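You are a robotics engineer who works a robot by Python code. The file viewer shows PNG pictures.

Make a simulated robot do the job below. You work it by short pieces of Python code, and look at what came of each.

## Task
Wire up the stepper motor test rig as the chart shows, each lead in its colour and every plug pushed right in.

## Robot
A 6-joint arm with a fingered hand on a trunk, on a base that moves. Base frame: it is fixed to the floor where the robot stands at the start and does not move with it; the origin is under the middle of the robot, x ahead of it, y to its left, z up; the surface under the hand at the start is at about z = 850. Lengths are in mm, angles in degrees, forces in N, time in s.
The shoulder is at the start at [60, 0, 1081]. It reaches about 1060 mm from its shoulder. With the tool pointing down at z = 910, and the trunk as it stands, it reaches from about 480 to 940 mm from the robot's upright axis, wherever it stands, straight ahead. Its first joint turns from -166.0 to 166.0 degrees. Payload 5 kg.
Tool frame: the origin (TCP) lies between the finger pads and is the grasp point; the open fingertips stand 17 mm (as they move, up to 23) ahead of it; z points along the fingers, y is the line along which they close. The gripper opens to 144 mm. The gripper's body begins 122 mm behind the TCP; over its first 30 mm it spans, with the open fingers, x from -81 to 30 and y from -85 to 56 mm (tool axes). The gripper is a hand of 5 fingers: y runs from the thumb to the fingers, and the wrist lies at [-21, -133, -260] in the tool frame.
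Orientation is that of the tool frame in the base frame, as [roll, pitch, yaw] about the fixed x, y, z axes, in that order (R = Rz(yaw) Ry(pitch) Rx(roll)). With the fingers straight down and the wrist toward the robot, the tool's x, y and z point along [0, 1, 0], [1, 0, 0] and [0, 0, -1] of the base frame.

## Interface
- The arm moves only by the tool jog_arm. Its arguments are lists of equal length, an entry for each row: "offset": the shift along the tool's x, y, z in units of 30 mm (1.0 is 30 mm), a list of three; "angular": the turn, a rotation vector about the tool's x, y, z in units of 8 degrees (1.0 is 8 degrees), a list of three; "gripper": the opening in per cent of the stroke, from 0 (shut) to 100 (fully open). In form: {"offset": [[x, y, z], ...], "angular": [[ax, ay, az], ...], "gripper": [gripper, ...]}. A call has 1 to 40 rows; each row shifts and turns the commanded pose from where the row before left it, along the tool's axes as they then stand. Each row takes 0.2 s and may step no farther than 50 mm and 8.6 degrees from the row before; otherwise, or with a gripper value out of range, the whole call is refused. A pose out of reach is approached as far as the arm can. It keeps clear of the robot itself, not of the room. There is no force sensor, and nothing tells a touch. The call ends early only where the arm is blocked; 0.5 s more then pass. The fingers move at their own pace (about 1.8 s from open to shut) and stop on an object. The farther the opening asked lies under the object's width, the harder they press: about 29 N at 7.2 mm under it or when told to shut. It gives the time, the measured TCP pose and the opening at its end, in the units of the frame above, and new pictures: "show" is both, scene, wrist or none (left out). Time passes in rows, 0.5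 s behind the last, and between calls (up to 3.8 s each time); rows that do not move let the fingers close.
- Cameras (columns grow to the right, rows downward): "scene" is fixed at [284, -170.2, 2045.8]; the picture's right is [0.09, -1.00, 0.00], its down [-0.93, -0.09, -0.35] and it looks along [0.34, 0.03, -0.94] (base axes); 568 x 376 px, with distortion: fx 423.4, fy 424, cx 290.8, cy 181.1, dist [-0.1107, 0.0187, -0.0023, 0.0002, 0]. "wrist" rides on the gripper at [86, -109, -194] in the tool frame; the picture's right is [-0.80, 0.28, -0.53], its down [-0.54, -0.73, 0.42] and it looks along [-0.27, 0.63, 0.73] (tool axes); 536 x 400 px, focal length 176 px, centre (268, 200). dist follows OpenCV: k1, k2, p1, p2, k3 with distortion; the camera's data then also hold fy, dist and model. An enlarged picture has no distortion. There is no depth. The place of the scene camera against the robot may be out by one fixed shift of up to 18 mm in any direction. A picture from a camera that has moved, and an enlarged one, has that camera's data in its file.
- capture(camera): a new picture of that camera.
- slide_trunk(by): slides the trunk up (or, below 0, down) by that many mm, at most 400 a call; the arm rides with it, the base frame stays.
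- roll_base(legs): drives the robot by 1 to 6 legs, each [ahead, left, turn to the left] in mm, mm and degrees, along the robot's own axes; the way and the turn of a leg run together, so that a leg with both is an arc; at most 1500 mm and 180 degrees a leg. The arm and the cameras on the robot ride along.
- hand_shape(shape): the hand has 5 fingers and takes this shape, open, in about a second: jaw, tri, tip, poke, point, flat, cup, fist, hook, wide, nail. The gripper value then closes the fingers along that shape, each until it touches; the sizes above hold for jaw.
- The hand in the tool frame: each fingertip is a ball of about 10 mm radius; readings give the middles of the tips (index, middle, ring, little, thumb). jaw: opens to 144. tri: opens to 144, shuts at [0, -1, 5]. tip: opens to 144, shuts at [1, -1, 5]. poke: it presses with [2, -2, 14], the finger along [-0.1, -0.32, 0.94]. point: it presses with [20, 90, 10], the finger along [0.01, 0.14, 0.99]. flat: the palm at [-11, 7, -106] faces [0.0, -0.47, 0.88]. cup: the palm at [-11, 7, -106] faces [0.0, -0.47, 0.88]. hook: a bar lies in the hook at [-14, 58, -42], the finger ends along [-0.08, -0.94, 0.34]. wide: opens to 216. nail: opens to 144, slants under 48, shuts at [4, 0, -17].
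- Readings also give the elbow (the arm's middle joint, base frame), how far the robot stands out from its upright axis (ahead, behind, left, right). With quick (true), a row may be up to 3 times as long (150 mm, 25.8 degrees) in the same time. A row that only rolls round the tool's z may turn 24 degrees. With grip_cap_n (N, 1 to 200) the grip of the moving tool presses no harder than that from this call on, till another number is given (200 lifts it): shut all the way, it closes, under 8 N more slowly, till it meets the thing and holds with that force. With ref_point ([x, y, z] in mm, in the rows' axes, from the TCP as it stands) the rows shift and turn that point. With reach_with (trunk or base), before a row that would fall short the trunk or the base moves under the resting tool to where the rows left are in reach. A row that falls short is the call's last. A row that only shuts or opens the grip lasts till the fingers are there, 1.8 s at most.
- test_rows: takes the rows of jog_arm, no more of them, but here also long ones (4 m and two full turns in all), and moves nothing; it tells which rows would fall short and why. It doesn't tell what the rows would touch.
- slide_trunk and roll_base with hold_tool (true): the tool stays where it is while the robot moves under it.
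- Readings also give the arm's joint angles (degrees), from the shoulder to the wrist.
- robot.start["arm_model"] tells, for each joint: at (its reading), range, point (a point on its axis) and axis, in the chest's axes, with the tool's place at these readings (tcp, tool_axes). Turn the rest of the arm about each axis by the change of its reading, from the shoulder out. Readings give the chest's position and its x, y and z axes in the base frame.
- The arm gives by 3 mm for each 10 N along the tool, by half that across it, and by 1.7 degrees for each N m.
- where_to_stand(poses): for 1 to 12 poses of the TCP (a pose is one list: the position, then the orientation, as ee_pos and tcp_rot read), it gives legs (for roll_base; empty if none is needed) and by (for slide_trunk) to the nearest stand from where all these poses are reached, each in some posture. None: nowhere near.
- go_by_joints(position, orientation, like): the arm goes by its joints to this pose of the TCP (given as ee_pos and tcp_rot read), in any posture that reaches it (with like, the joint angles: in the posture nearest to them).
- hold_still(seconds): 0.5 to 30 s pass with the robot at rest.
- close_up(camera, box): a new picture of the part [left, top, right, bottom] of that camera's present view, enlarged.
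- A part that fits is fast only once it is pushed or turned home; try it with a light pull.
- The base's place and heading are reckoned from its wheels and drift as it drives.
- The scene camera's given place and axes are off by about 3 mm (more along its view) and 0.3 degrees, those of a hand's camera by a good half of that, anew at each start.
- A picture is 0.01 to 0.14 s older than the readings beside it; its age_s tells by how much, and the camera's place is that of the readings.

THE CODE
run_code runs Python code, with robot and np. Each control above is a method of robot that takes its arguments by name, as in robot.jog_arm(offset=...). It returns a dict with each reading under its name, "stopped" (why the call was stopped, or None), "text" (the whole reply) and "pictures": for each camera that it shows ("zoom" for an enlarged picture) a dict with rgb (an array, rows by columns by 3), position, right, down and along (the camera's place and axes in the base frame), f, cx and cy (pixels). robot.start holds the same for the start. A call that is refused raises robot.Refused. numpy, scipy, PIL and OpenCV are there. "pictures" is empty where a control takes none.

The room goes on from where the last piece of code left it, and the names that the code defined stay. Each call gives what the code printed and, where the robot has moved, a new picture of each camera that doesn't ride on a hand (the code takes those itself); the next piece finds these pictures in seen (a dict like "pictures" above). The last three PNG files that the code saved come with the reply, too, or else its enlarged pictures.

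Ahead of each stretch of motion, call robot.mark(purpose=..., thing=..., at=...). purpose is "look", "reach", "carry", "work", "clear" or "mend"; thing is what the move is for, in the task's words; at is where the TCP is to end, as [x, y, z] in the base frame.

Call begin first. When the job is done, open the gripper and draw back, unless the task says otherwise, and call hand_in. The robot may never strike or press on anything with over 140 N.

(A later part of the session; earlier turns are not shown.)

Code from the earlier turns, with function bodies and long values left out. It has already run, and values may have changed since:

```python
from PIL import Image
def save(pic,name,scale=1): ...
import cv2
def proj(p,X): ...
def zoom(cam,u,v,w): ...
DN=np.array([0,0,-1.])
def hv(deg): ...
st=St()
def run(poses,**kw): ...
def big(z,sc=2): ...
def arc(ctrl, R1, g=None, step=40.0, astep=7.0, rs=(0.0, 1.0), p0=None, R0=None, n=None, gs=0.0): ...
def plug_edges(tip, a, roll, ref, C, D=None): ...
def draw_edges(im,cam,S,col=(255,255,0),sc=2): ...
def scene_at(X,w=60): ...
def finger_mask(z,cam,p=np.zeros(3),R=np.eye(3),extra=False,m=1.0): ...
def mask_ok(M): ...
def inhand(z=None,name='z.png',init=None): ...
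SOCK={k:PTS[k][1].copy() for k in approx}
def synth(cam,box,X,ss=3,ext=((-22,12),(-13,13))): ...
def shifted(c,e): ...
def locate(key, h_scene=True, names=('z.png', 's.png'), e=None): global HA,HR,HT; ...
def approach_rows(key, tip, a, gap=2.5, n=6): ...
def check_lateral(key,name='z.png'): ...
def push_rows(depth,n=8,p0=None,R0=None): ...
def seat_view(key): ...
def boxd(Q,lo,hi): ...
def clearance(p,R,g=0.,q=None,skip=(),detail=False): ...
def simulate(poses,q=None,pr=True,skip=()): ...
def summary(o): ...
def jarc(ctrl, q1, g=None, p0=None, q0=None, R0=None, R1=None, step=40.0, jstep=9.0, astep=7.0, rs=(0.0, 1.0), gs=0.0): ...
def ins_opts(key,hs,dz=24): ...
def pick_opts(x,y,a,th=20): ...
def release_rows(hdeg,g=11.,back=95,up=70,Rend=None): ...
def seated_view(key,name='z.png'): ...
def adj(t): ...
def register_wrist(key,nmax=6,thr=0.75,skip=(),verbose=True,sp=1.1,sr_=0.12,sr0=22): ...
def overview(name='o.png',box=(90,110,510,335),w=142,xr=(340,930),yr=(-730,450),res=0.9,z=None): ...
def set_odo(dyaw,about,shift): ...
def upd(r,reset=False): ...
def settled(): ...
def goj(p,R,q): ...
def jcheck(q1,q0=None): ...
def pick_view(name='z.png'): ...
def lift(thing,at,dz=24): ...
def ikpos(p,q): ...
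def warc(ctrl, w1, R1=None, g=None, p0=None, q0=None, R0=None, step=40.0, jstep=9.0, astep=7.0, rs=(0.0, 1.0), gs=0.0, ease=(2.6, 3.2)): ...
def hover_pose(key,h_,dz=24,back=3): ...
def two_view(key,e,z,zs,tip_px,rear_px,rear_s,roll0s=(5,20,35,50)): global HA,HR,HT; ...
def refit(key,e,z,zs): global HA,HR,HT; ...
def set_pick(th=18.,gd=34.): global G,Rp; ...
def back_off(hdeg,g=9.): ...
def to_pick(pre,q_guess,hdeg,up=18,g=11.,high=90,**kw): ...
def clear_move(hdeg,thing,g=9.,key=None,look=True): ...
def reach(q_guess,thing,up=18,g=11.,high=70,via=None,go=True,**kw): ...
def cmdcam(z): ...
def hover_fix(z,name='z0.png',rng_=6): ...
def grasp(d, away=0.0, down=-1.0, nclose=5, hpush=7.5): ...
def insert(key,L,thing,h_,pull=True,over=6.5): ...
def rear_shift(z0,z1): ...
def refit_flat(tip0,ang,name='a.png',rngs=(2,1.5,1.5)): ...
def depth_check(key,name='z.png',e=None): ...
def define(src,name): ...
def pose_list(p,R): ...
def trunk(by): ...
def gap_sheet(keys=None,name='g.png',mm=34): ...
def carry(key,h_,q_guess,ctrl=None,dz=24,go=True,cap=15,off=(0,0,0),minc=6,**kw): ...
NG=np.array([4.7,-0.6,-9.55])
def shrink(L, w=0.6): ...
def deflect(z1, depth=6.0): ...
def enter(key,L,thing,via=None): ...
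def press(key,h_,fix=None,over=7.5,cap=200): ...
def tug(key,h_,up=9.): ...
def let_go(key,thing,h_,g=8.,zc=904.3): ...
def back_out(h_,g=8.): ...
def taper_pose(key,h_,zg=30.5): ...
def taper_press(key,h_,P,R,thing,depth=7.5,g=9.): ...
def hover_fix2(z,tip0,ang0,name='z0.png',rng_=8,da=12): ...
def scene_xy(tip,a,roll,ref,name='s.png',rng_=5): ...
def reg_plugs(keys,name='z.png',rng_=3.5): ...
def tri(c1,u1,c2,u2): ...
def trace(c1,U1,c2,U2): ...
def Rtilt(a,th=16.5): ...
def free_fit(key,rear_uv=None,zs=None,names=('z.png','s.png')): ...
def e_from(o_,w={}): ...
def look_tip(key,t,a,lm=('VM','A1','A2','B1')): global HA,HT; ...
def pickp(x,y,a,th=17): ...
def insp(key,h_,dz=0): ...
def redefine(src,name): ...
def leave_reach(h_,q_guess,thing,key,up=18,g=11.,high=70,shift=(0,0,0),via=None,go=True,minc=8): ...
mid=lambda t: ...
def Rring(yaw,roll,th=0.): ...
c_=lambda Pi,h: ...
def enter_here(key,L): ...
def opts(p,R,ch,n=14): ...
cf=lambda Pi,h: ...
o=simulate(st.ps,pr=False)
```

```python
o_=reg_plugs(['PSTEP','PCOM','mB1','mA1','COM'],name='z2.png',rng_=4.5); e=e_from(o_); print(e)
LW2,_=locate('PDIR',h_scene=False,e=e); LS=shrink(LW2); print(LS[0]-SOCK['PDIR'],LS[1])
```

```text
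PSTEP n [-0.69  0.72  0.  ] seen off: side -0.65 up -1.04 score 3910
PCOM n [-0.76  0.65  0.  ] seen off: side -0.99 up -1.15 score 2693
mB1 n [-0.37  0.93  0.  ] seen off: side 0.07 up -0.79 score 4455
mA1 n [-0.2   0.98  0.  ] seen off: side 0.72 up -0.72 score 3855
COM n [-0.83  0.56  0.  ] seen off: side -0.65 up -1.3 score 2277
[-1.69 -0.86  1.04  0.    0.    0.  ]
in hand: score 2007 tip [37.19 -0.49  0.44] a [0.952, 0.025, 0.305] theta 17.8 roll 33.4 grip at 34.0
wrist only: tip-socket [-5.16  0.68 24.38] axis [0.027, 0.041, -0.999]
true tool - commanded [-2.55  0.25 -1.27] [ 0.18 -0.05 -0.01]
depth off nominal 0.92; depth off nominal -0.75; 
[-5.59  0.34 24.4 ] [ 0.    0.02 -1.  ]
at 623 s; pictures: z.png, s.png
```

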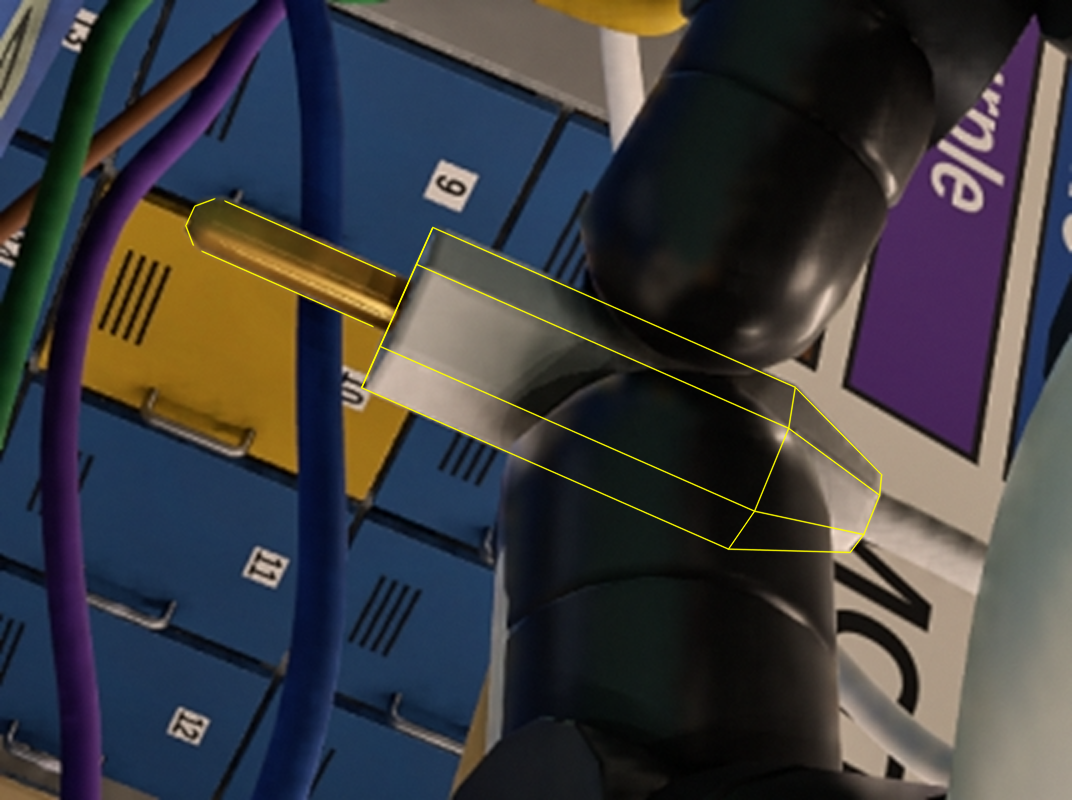

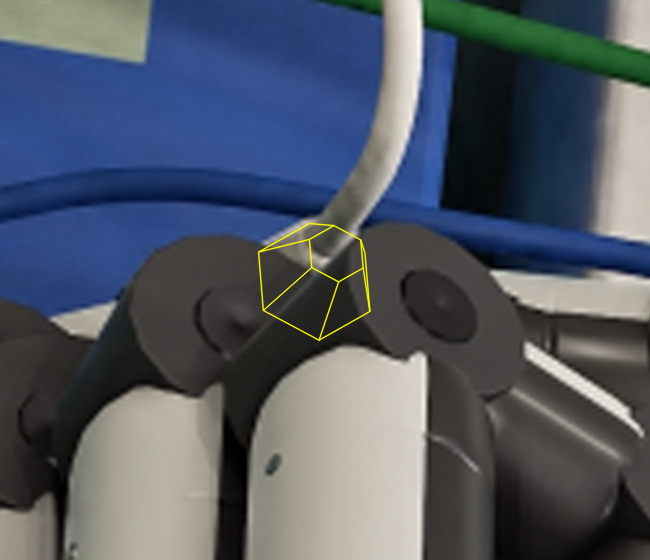

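```python
a_=np.array([0.005,0.018,-1]); a_/=np.linalg.norm(a_)
ok=enter('PDIR',(SOCK['PDIR']+[-5.1,0.85,24.3],a_),'white plug into pulser DIR'); print(ok)
save(zoom('wrist',250,230,70),'z1.png',2)
```

```text
t 624.8 stop None pos [ 761.42 -391.76  930.7 ] err [ 1.1  -0.02 -1.07] rot err [ 0.1  -0.31 -0.16] w 2.6 tips [5.1, 11.6, -16.3] [3.2, -14.2, -18.0] q [ 37.3  62.3  59.8 -70.  -92.5   6.5] chest 1081.0
settled [ 760.59 -391.23  931.62] err [ 0.27  0.52 -0.15] rot err [ 0.13 -0.35  0.03]
hand lag 1.7 plug shift 0.5 -> pin in by 4.3 | give tip,rear,axial [ 0.14 -0.09  0.74] fix [ 0.08 -0.11  0.  ]
True
at 625 s; pictures: scene, z1.png
```

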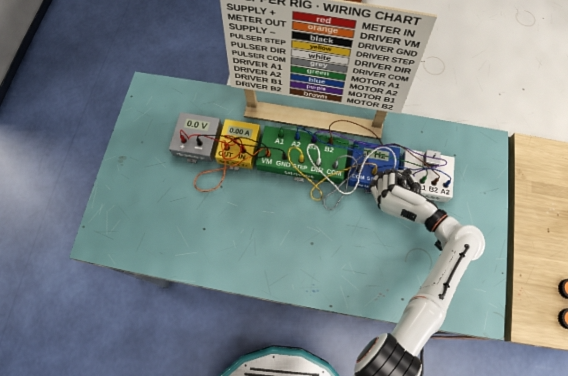

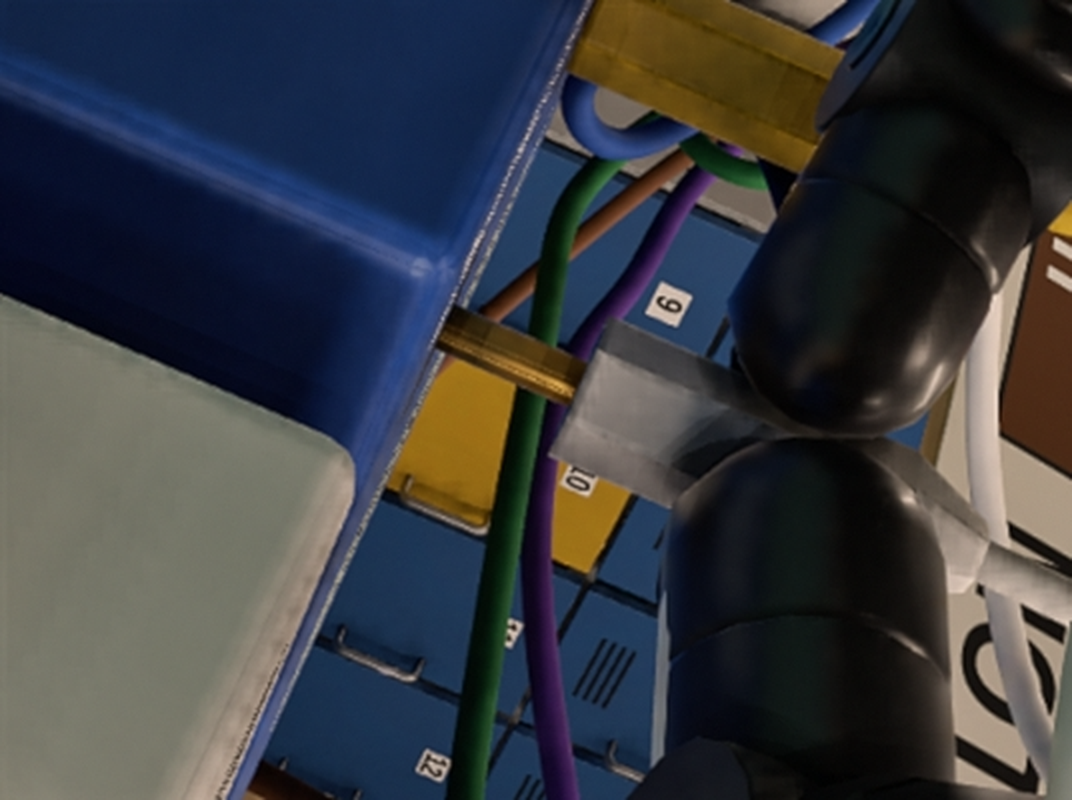

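```python
press('PDIR',9,over=8); tug('PDIR',9,up=10.5)
```

```text
t 626.6 stop None pos [ 762.82 -391.06  916.3 ] err [2.91 0.87 2.03] rot err [ 0.12 -0.41 -0.06] w 0.7 tips [5.4, 11.2, -14.9] [-0.5, -11.9, -19.0] q [ 37.3  64.   59.1 -69.8 -92.3   5.5] chest 1081.0
camera height corrected by 0.75
camera [ 570.39 -530.15  888.87] px/mm at plug 14.2
t 627.9 stop None pos [ 760.12 -390.07  922.4 ] err [-0.19  1.8  -2.37] rot err [ 0.1  -0.31 -0.16] w 4.2 tips [5.2, 11.2, -15.8] [5.3, -13.7, -18.4] q [ 37.3  63.1  59.7 -69.9 -92.3   5.8] chest 1080.9
camera height corrected by -0.4
camera [ 571.39 -528.55  895.51] px/mm at plug 14.3
at 628 s; pictures: scene, z2.png, z.png
```

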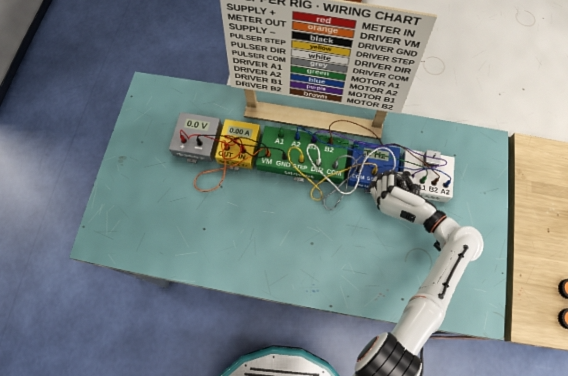

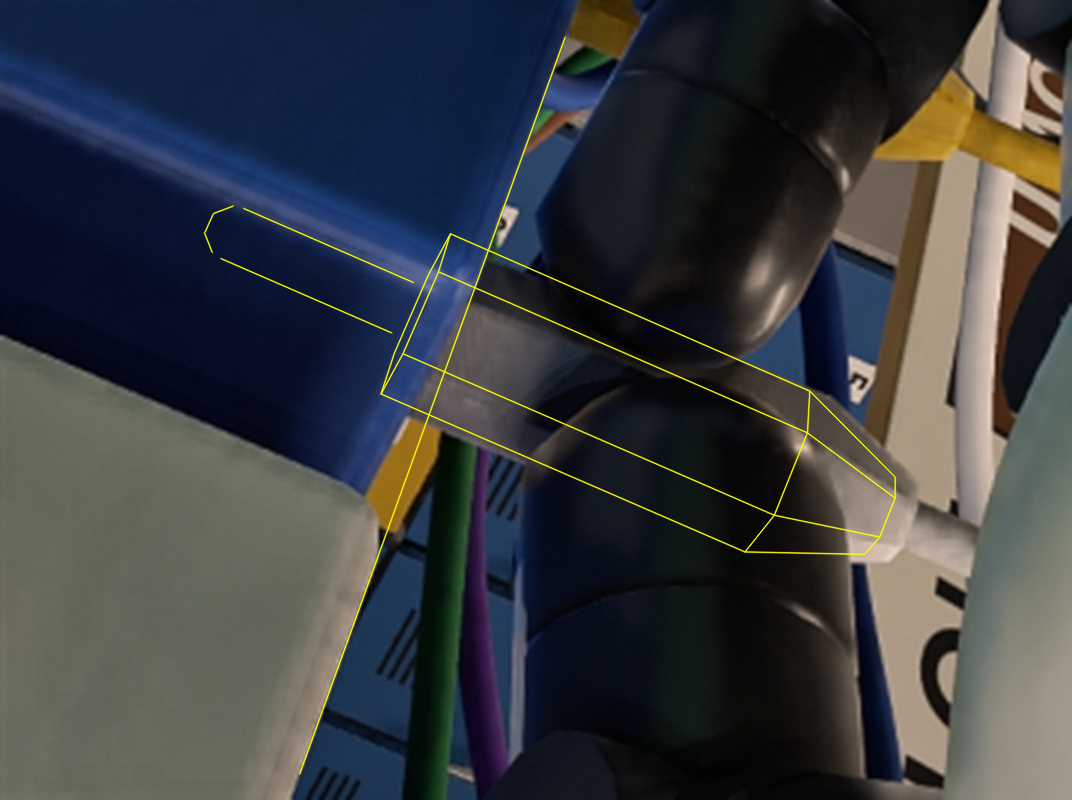

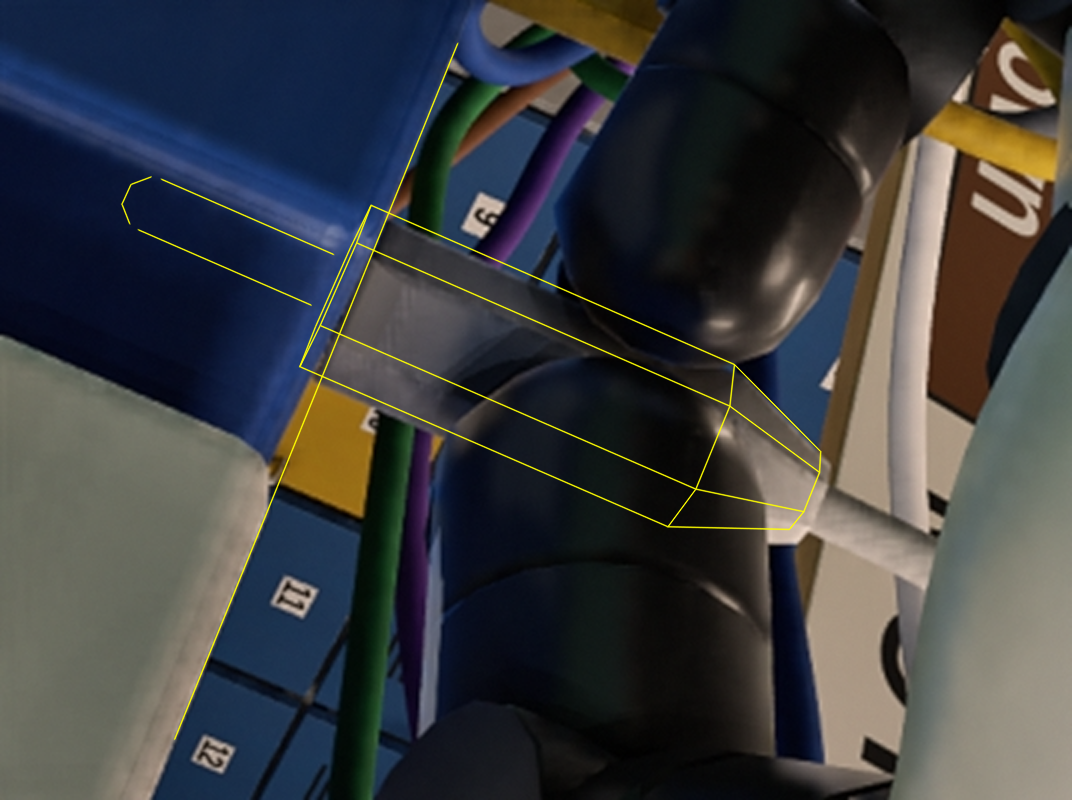

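```python
let_go('PDIR','white plug in pulser DIR',9)
gap_sheet(['PDIR','PSTEP','PCOM','mB1'],name='g2.png',mm=18)
o_=reg_plugs(['PDIR','PSTEP','PCOM','mB1'],name='z2.png',rng_=3.5)
```

```text
t 629.6 stop None pos [ 760.42 -390.47  933.1 ] err [ 0.11  1.4  -0.09] rot err [-0.02 -0.13 -0.25] w 10.8 tips [3.4, 14.8, -16.1] [5.5, -17.6, -17.5] q [ 37.3  62.1  60.  -70.1 -92.3   6.5] chest 1081.0
camera z 905.4705277486134
camera z 905.4705277486134
PDIR n [-0.6  0.8  0. ] seen off: side 0.91 up 0.82 score 2506
PSTEP n [-0.7   0.72  0.  ] seen off: side 0.79 up -1.16 score 2151
PCOM n [-0.77  0.64  0.  ] seen off: side 0.53 up -0.16 score 2517
mB1 n [-0.38  0.93  0.  ] seen off: side 1.07 up -0.01 score 3692
at 630 s; pictures: scene, g.png, g2.png
```

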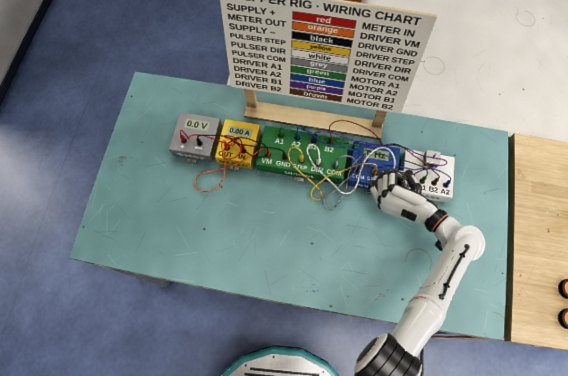

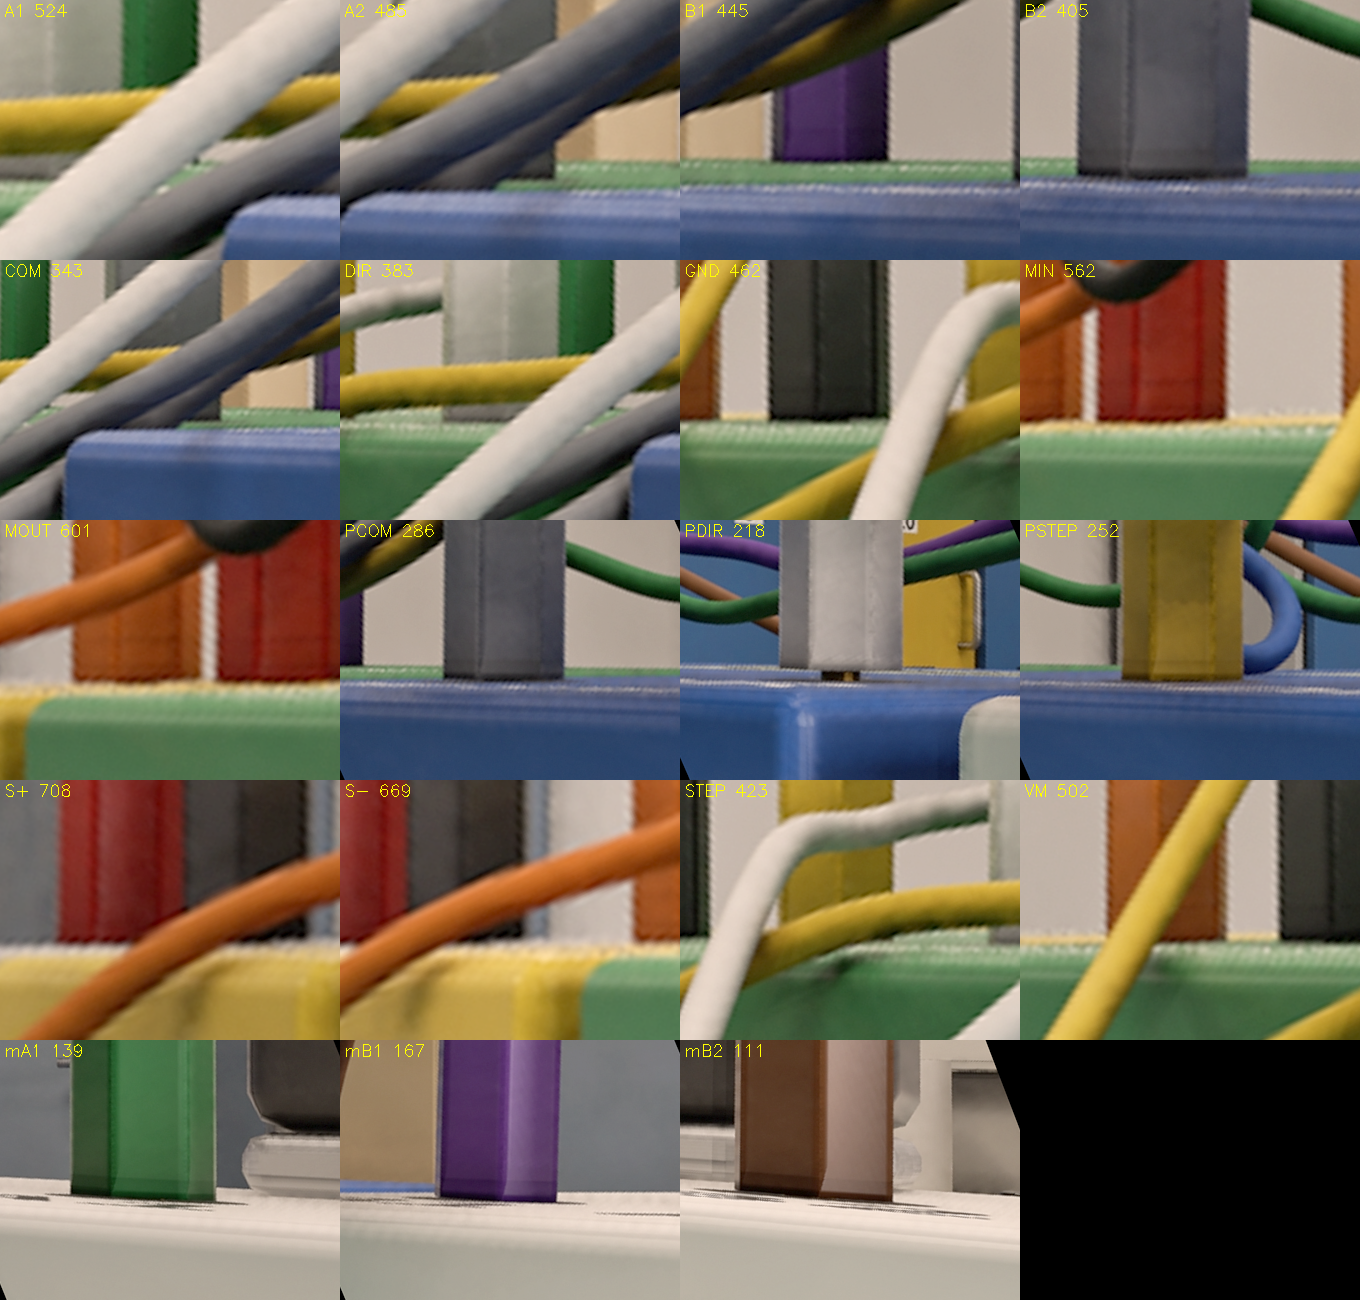

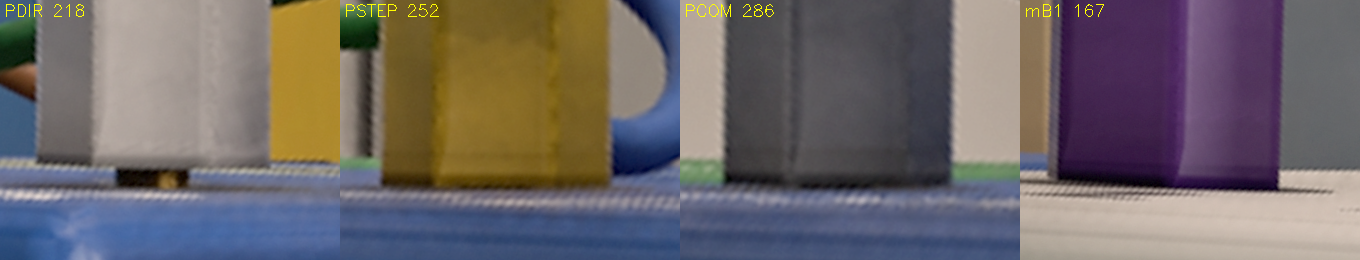

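```python
settled(); g_=st.p+st.e[:3]*0.6+st.R@NG-SOCK['PDIR']; print('groove over socket',g_)
print(clearance(st.cp+[0,0,-4],st.cR,0,skip=('PDIR',),detail=True))
if abs(g_[0])<2.5 and abs(g_[1])<2.5 and 28.5<g_[2]<34:
    taper_press('PDIR',9,st.cp.copy(),st.cR.copy(),'white plug in pulser DIR')
    gap_sheet(['PDIR','PSTEP','PCOM','mB1'],name='g2.png',mm=18)
```

```text
settled [ 759.12 -389.23  932.9 ] err [-1.19  2.63 -0.29] rot err [ 0.14 -0.22 -0.  ]
groove over socket [-0.17  1.56 30.58]
{'boxes': (np.float64(18.0), 6), 'PSTEP': (np.float64(8.6), 7), 'mB1': (np.float64(8.3), 2)}
t 631.3 stop None pos [ 760.62 -390.27  932.7 ] err [ 0.31  1.6  -0.49] rot err [ 0.15 -0.3  -0.07] w 2.1 tips [5.2, 11.1, -16.3] [2.5, -13.3, -17.6] q [ 37.3  62.2  59.9 -70.1 -92.4   6.6] chest 1081.0
t 632.6 stop None pos [ 761.02 -391.86  929.8 ] err [0.72 0.   4.11] rot err [-0.01 -0.64 -0.13] w 0.2 tips [5.6, 10.4, -14.6] [1.9, -13.0, -17.2] q [ 37.2  62.7  59.4 -70.  -92.3   6.3] chest 1080.9
t 633.7 stop None pos [ 761.52 -391.56  932.  ] err [ 1.22  0.3  -1.69] rot err [-0.   -0.23 -0.15] w 0.1 tips [6.0, 10.1, -15.5] [3.1, -13.4, -17.3] q [ 37.2  62.2  59.9 -70.1 -92.4   6.5] chest 1079.2
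camera z 903.1737015048049
camera z 903.1737015048049
at 634 s; pictures: scene, g.png, g2.png
```

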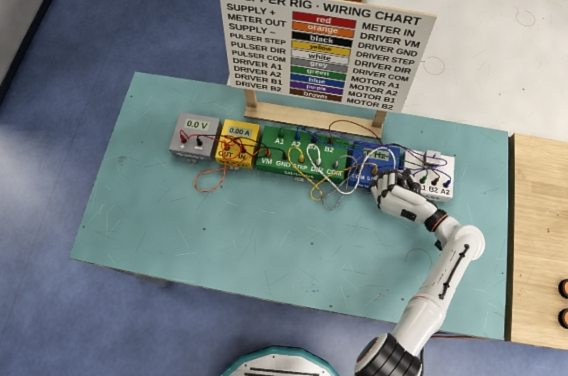

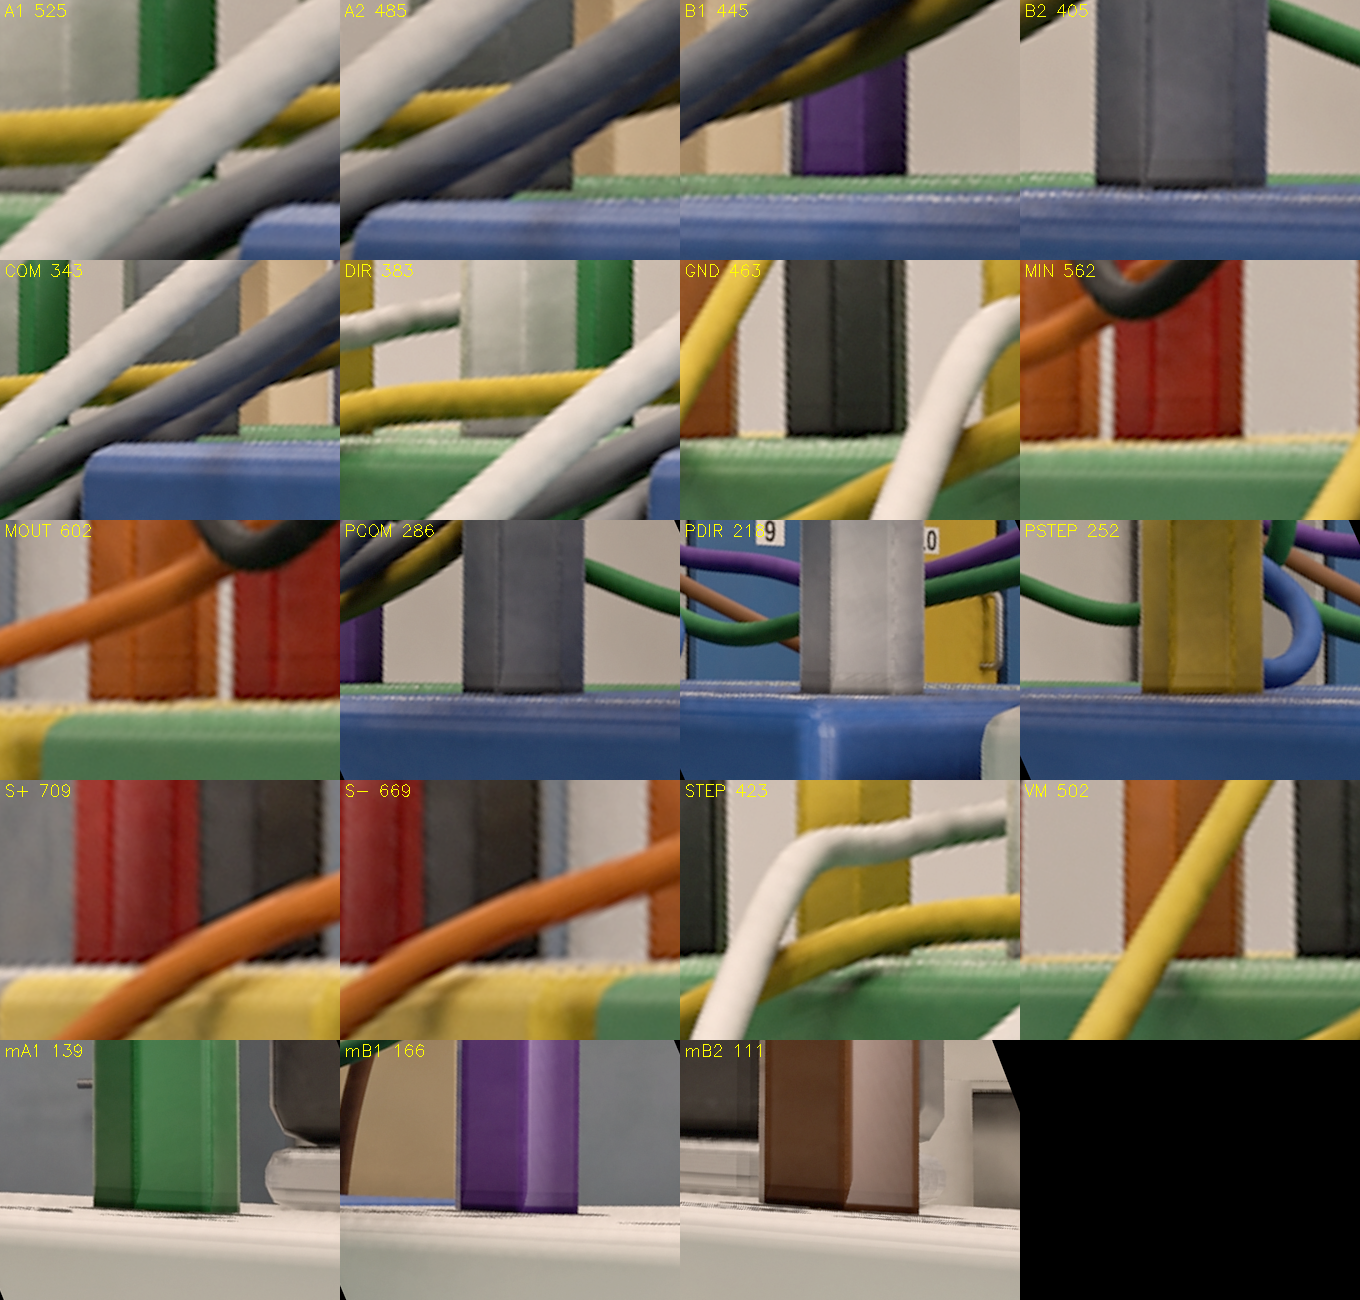

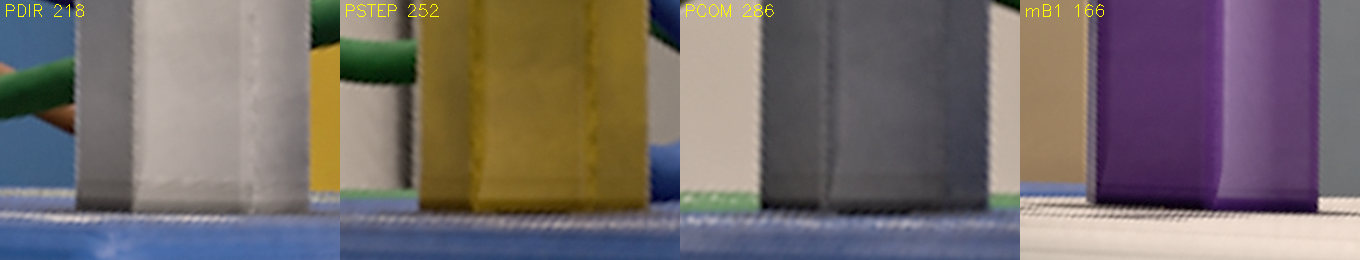

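```python
h=hv(9); p0=st.cp.copy()
ps=[(p0,st.cR,8.),(p0+[0,0,0.3],st.cR,8.),(p0+[0,0,0.5],st.cR,8.)]+[(p0-h*a+[0,0,b],st.cR,8.) for a,b in ((6,0.7),(19,1.2),(40,2),(62,3),(75,4))]
o=simulate(ps,pr=False,skip=('PDIR',)); print(summary(o),[round(x[4][0],1) for x in o])
assert all(x[1] for x in o) and min(x[4][0] for x in o)>3
robot.mark(purpose='clear',thing='white plug in pulser DIR',at=[560.,-400.,1060.])
run(ps); gap_sheet()
```

```text
{'ok': True, 'n': 8, 'maxstep': np.float64(4.6), 'travel': 17, 'sv': 60, 'clr': [(5, 'mB1'), (5, 'mB1'), (6, 'mB1'), (32, 'boxes')], 'q': array([ 41.,  53.,  76., -70., -96.,   1.])} [np.float64(4.6), np.float64(4.6), np.float64(4.6), np.float64(3.4), np.float64(6.3), np.float64(21.1), np.float64(32.0), np.float64(40.2)]
t 636.6 stop None pos [ 685.96 -402.8   934.  ] err [-0.27  0.8  -3.69] rot err [ 0.09 -0.41 -0.05] w 11.9 tips [3.3, 16.6, -14.8] [3.4, -16.6, -19.2] q [ 41.9  53.3  76.4 -69.7 -95.9  -0.2] chest 1079.3
camera z 906.9769361967291
at 637 s; pictures: scene, g.png
```

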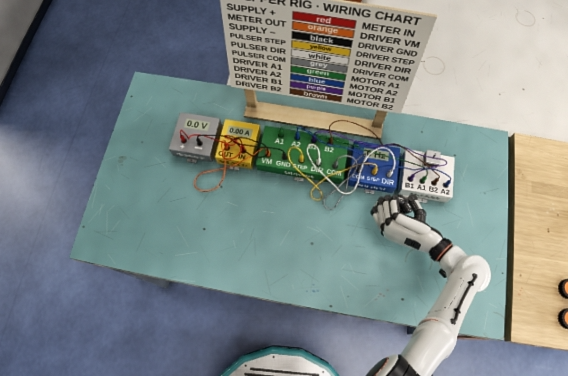

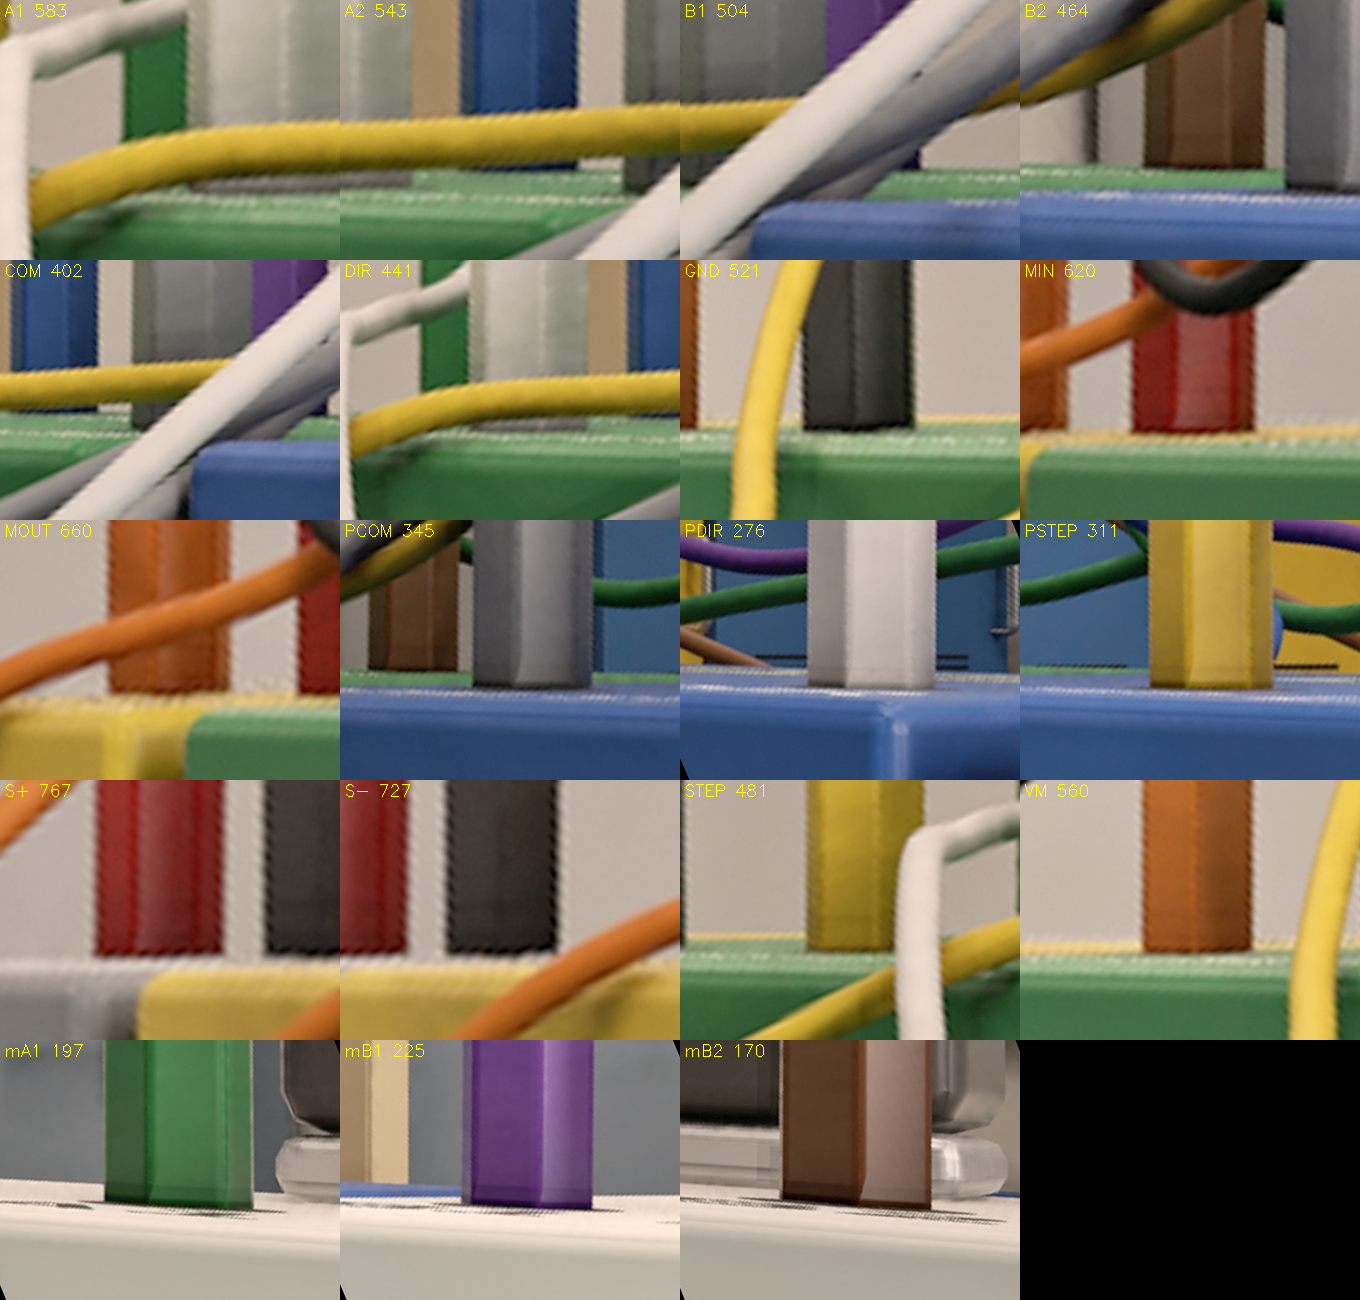

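```python
ps=arc([st.cp+[-60,-10,25],np.array([585,-430,1060.])],st.cR,g=100.,step=35,gs=0.3)
o=simulate(ps,pr=False); print(summary(o)); assert all(x[1] for x in o)
robot.mark(purpose='clear',thing='stepper motor test rig',at=[585.,-430.,1060.])
run(ps+[ps[-1]]*2)
ts=overview('o.png',box=(150,90,480,240),w=110,xr=(600,960),yr=(-640,330),res=0.62)
save(robot.close_up(camera='scene',box=[215,0,445,120])['pictures']['zoom'],'c.png',2)
save(robot.capture(camera='wrist')['pictures']['wrist'],'w.png',2)
```

```text
{'ok': True, 'n': 8, 'maxstep': np.float64(3.3), 'travel': 20, 'sv': 73, 'clr': [(46, 'bench'), (75, 'bench'), (118, 'bench'), (156, 'bench')], 'q': array([  49.,   34.,   89.,  -71., -106.,    9.])}
t 638.7 stop None pos [ 584.44 -428.72 1057.4 ] err [-0.56  1.28 -2.6 ] rot err [ 0.18 -0.3  -0.17] w 134.7 tips [0.8, 79.3, 5.6] [1.6, -81.5, 2.4] q [  50.3   34.9   89.1  -70.6 -106.3    8.8] chest 1081.0
at 642 s; pictures: scene, o.png, c.png, w.png
```

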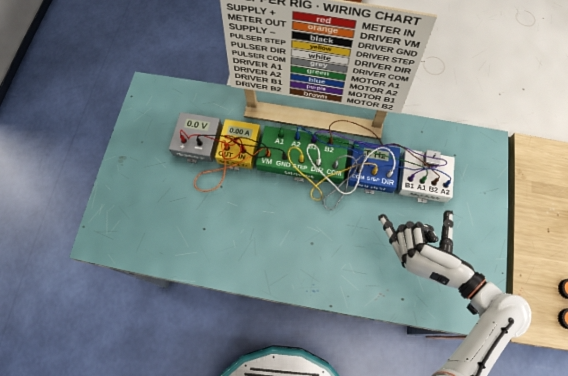

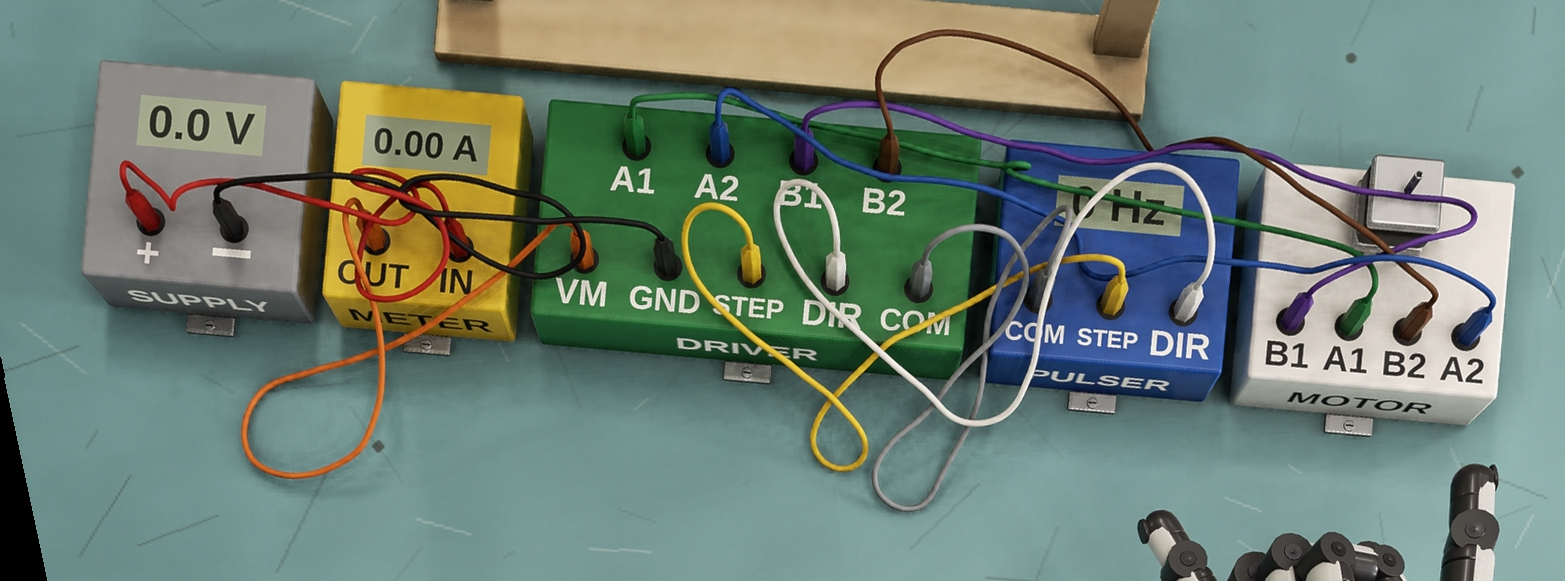

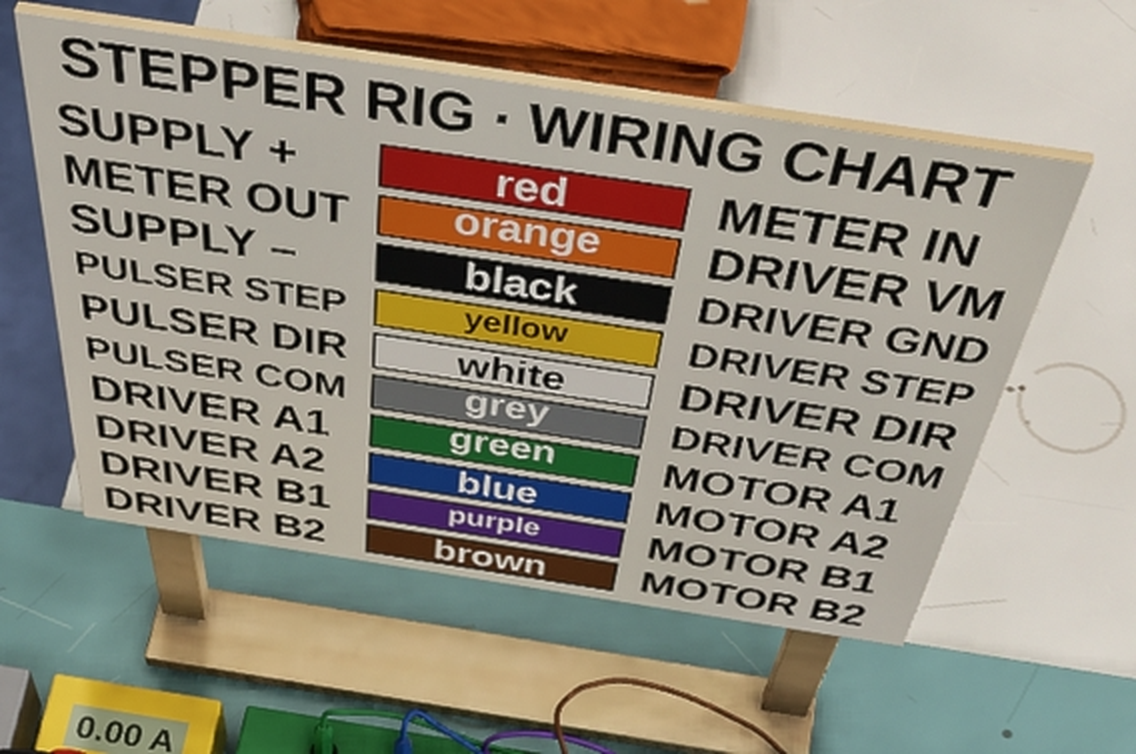

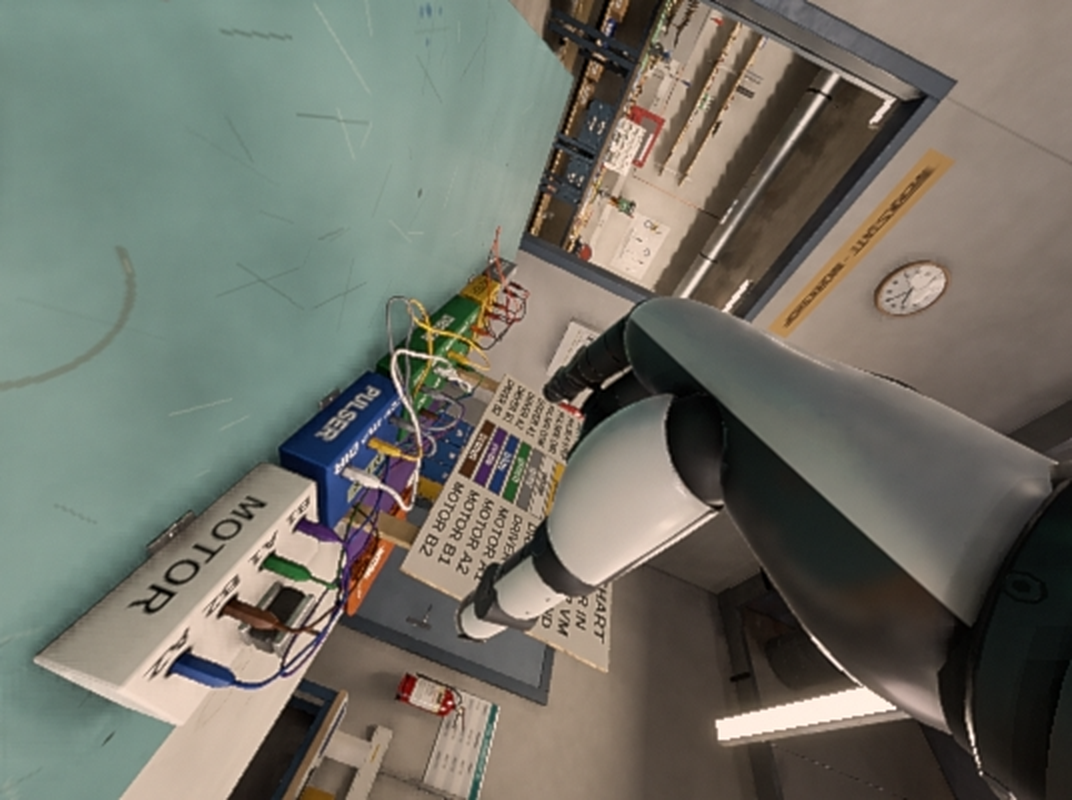

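```python
o_=reg_plugs(['mA2','mB2','mA1','mB1','PDIR'],name='z.png',rng_=4)
o2=reg_plugs(['A1','A2','B1','B2','COM'],name='z2.png',rng_=4)
a=robot.start['pictures']['scene']['rgb']; b=robot.capture(camera='scene')['pictures']['scene']['rgb']
Image.fromarray(cv2.resize(np.hstack([a,b]),None,fx=1.3,fy=1.3,interpolation=cv2.INTER_CUBIC)).save('cmp.png')
```

```text
mA2 n [-0.01  1.    0.  ] seen off: side 0.78 up 0.07 score 5159
mB2 n [-0.12  0.99  0.  ] seen off: side 0.61 up -0.11 score 4354
mA1 n [-0.21  0.98  0.  ] seen off: side 0.63 up 1.0 score 3952
mB1 n [-0.3   0.95  0.  ] seen off: side -0.07 up 0.62 score 3755
PDIR n [-0.44  0.9   0.  ] seen off: side -0.59 up 0.41 score 3604
A1 n [-0.74  0.67  0.  ] seen off: side 0.39 up -1.05 score 2224
A2 n [-0.71  0.7   0.  ] seen off: side -5.41 up -0.46 score 2068
B1 n [-0.67  0.74  0.  ] seen off: side 0.4 up 0.3 score 1838
B2 n [-0.62  0.78  0.  ] seen off: side 0.17 up -1.02 score 2189
COM n [-0.67  0.74  0.  ] seen off: side -0.65 up -0.25 score 2261
at 655 s; pictures: cmp.png
```

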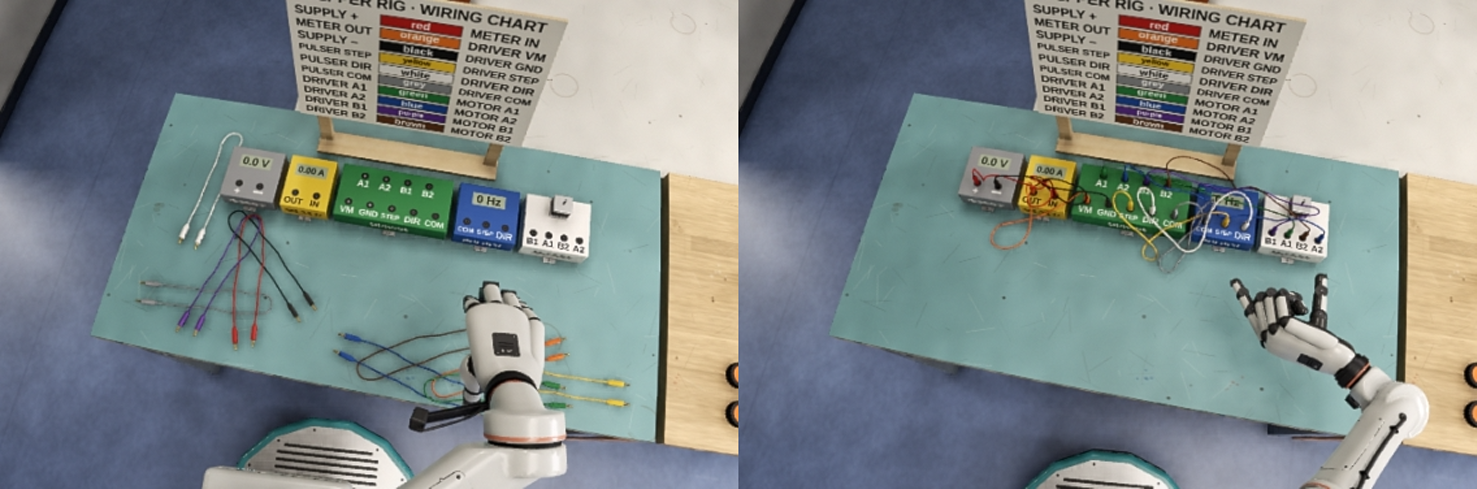

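View /tmp/z2.png

```text
The path /tmp/z2.png does not exist. Please provide a valid path.
```

```python
w=robot.capture(camera='wrist')['pictures']['wrist']; c0=adj(w); tl=[]; ts_=[]
for k in ('A1','A2','B1','B2'):
    z=zoom('wrist',*proj(c0,SOCK[k]+[0,0,18]),40); c=adj(z); im=big(z); draw_edges(im,c,[s for s in plug_edges(SOCK[k]+[0,0,-16],DN,0,np.array([0,1.,0]),c['position']) if s[2]=='s']); tl.append(cv2.resize(im[150:650,290:790],None,fx=.7,fy=.7,interpolation=cv2.INTER_AREA))
    z=scene_at(SOCK[k]+[0,0,18],36); c=adj(z); im=big(z); draw_edges(im,c,[s for s in plug_edges(SOCK[k]+[0,0,-16],DN,0,np.array([0,1.,0]),c['position']) if s[2]=='s']); ts_.append(cv2.resize(im[130:630,320:820],None,fx=.7,fy=.7,interpolation=cv2.INTER_AREA))
Image.fromarray(np.vstack([np.hstack(tl),np.hstack(ts_)])).save('back.png')
```

```text
at 658 s; pictures: back.png
```

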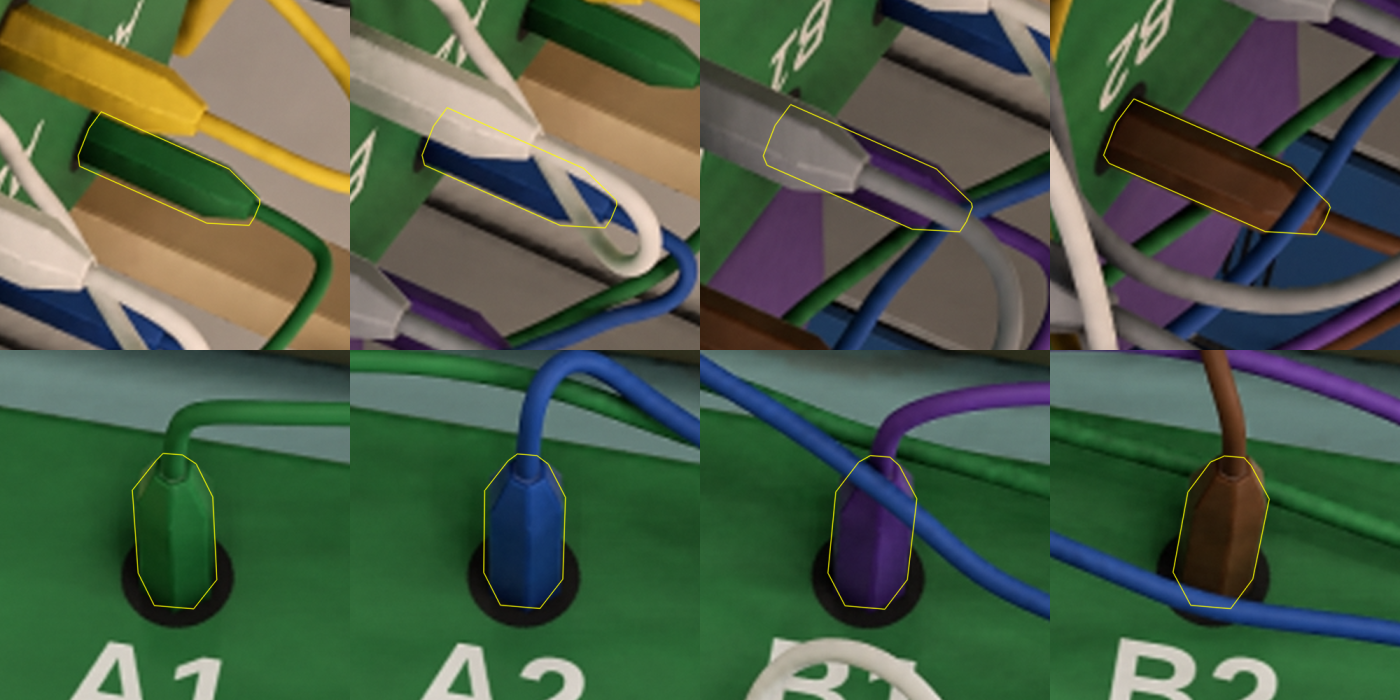

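Request:
hand_in()

```text
Handed in.
```

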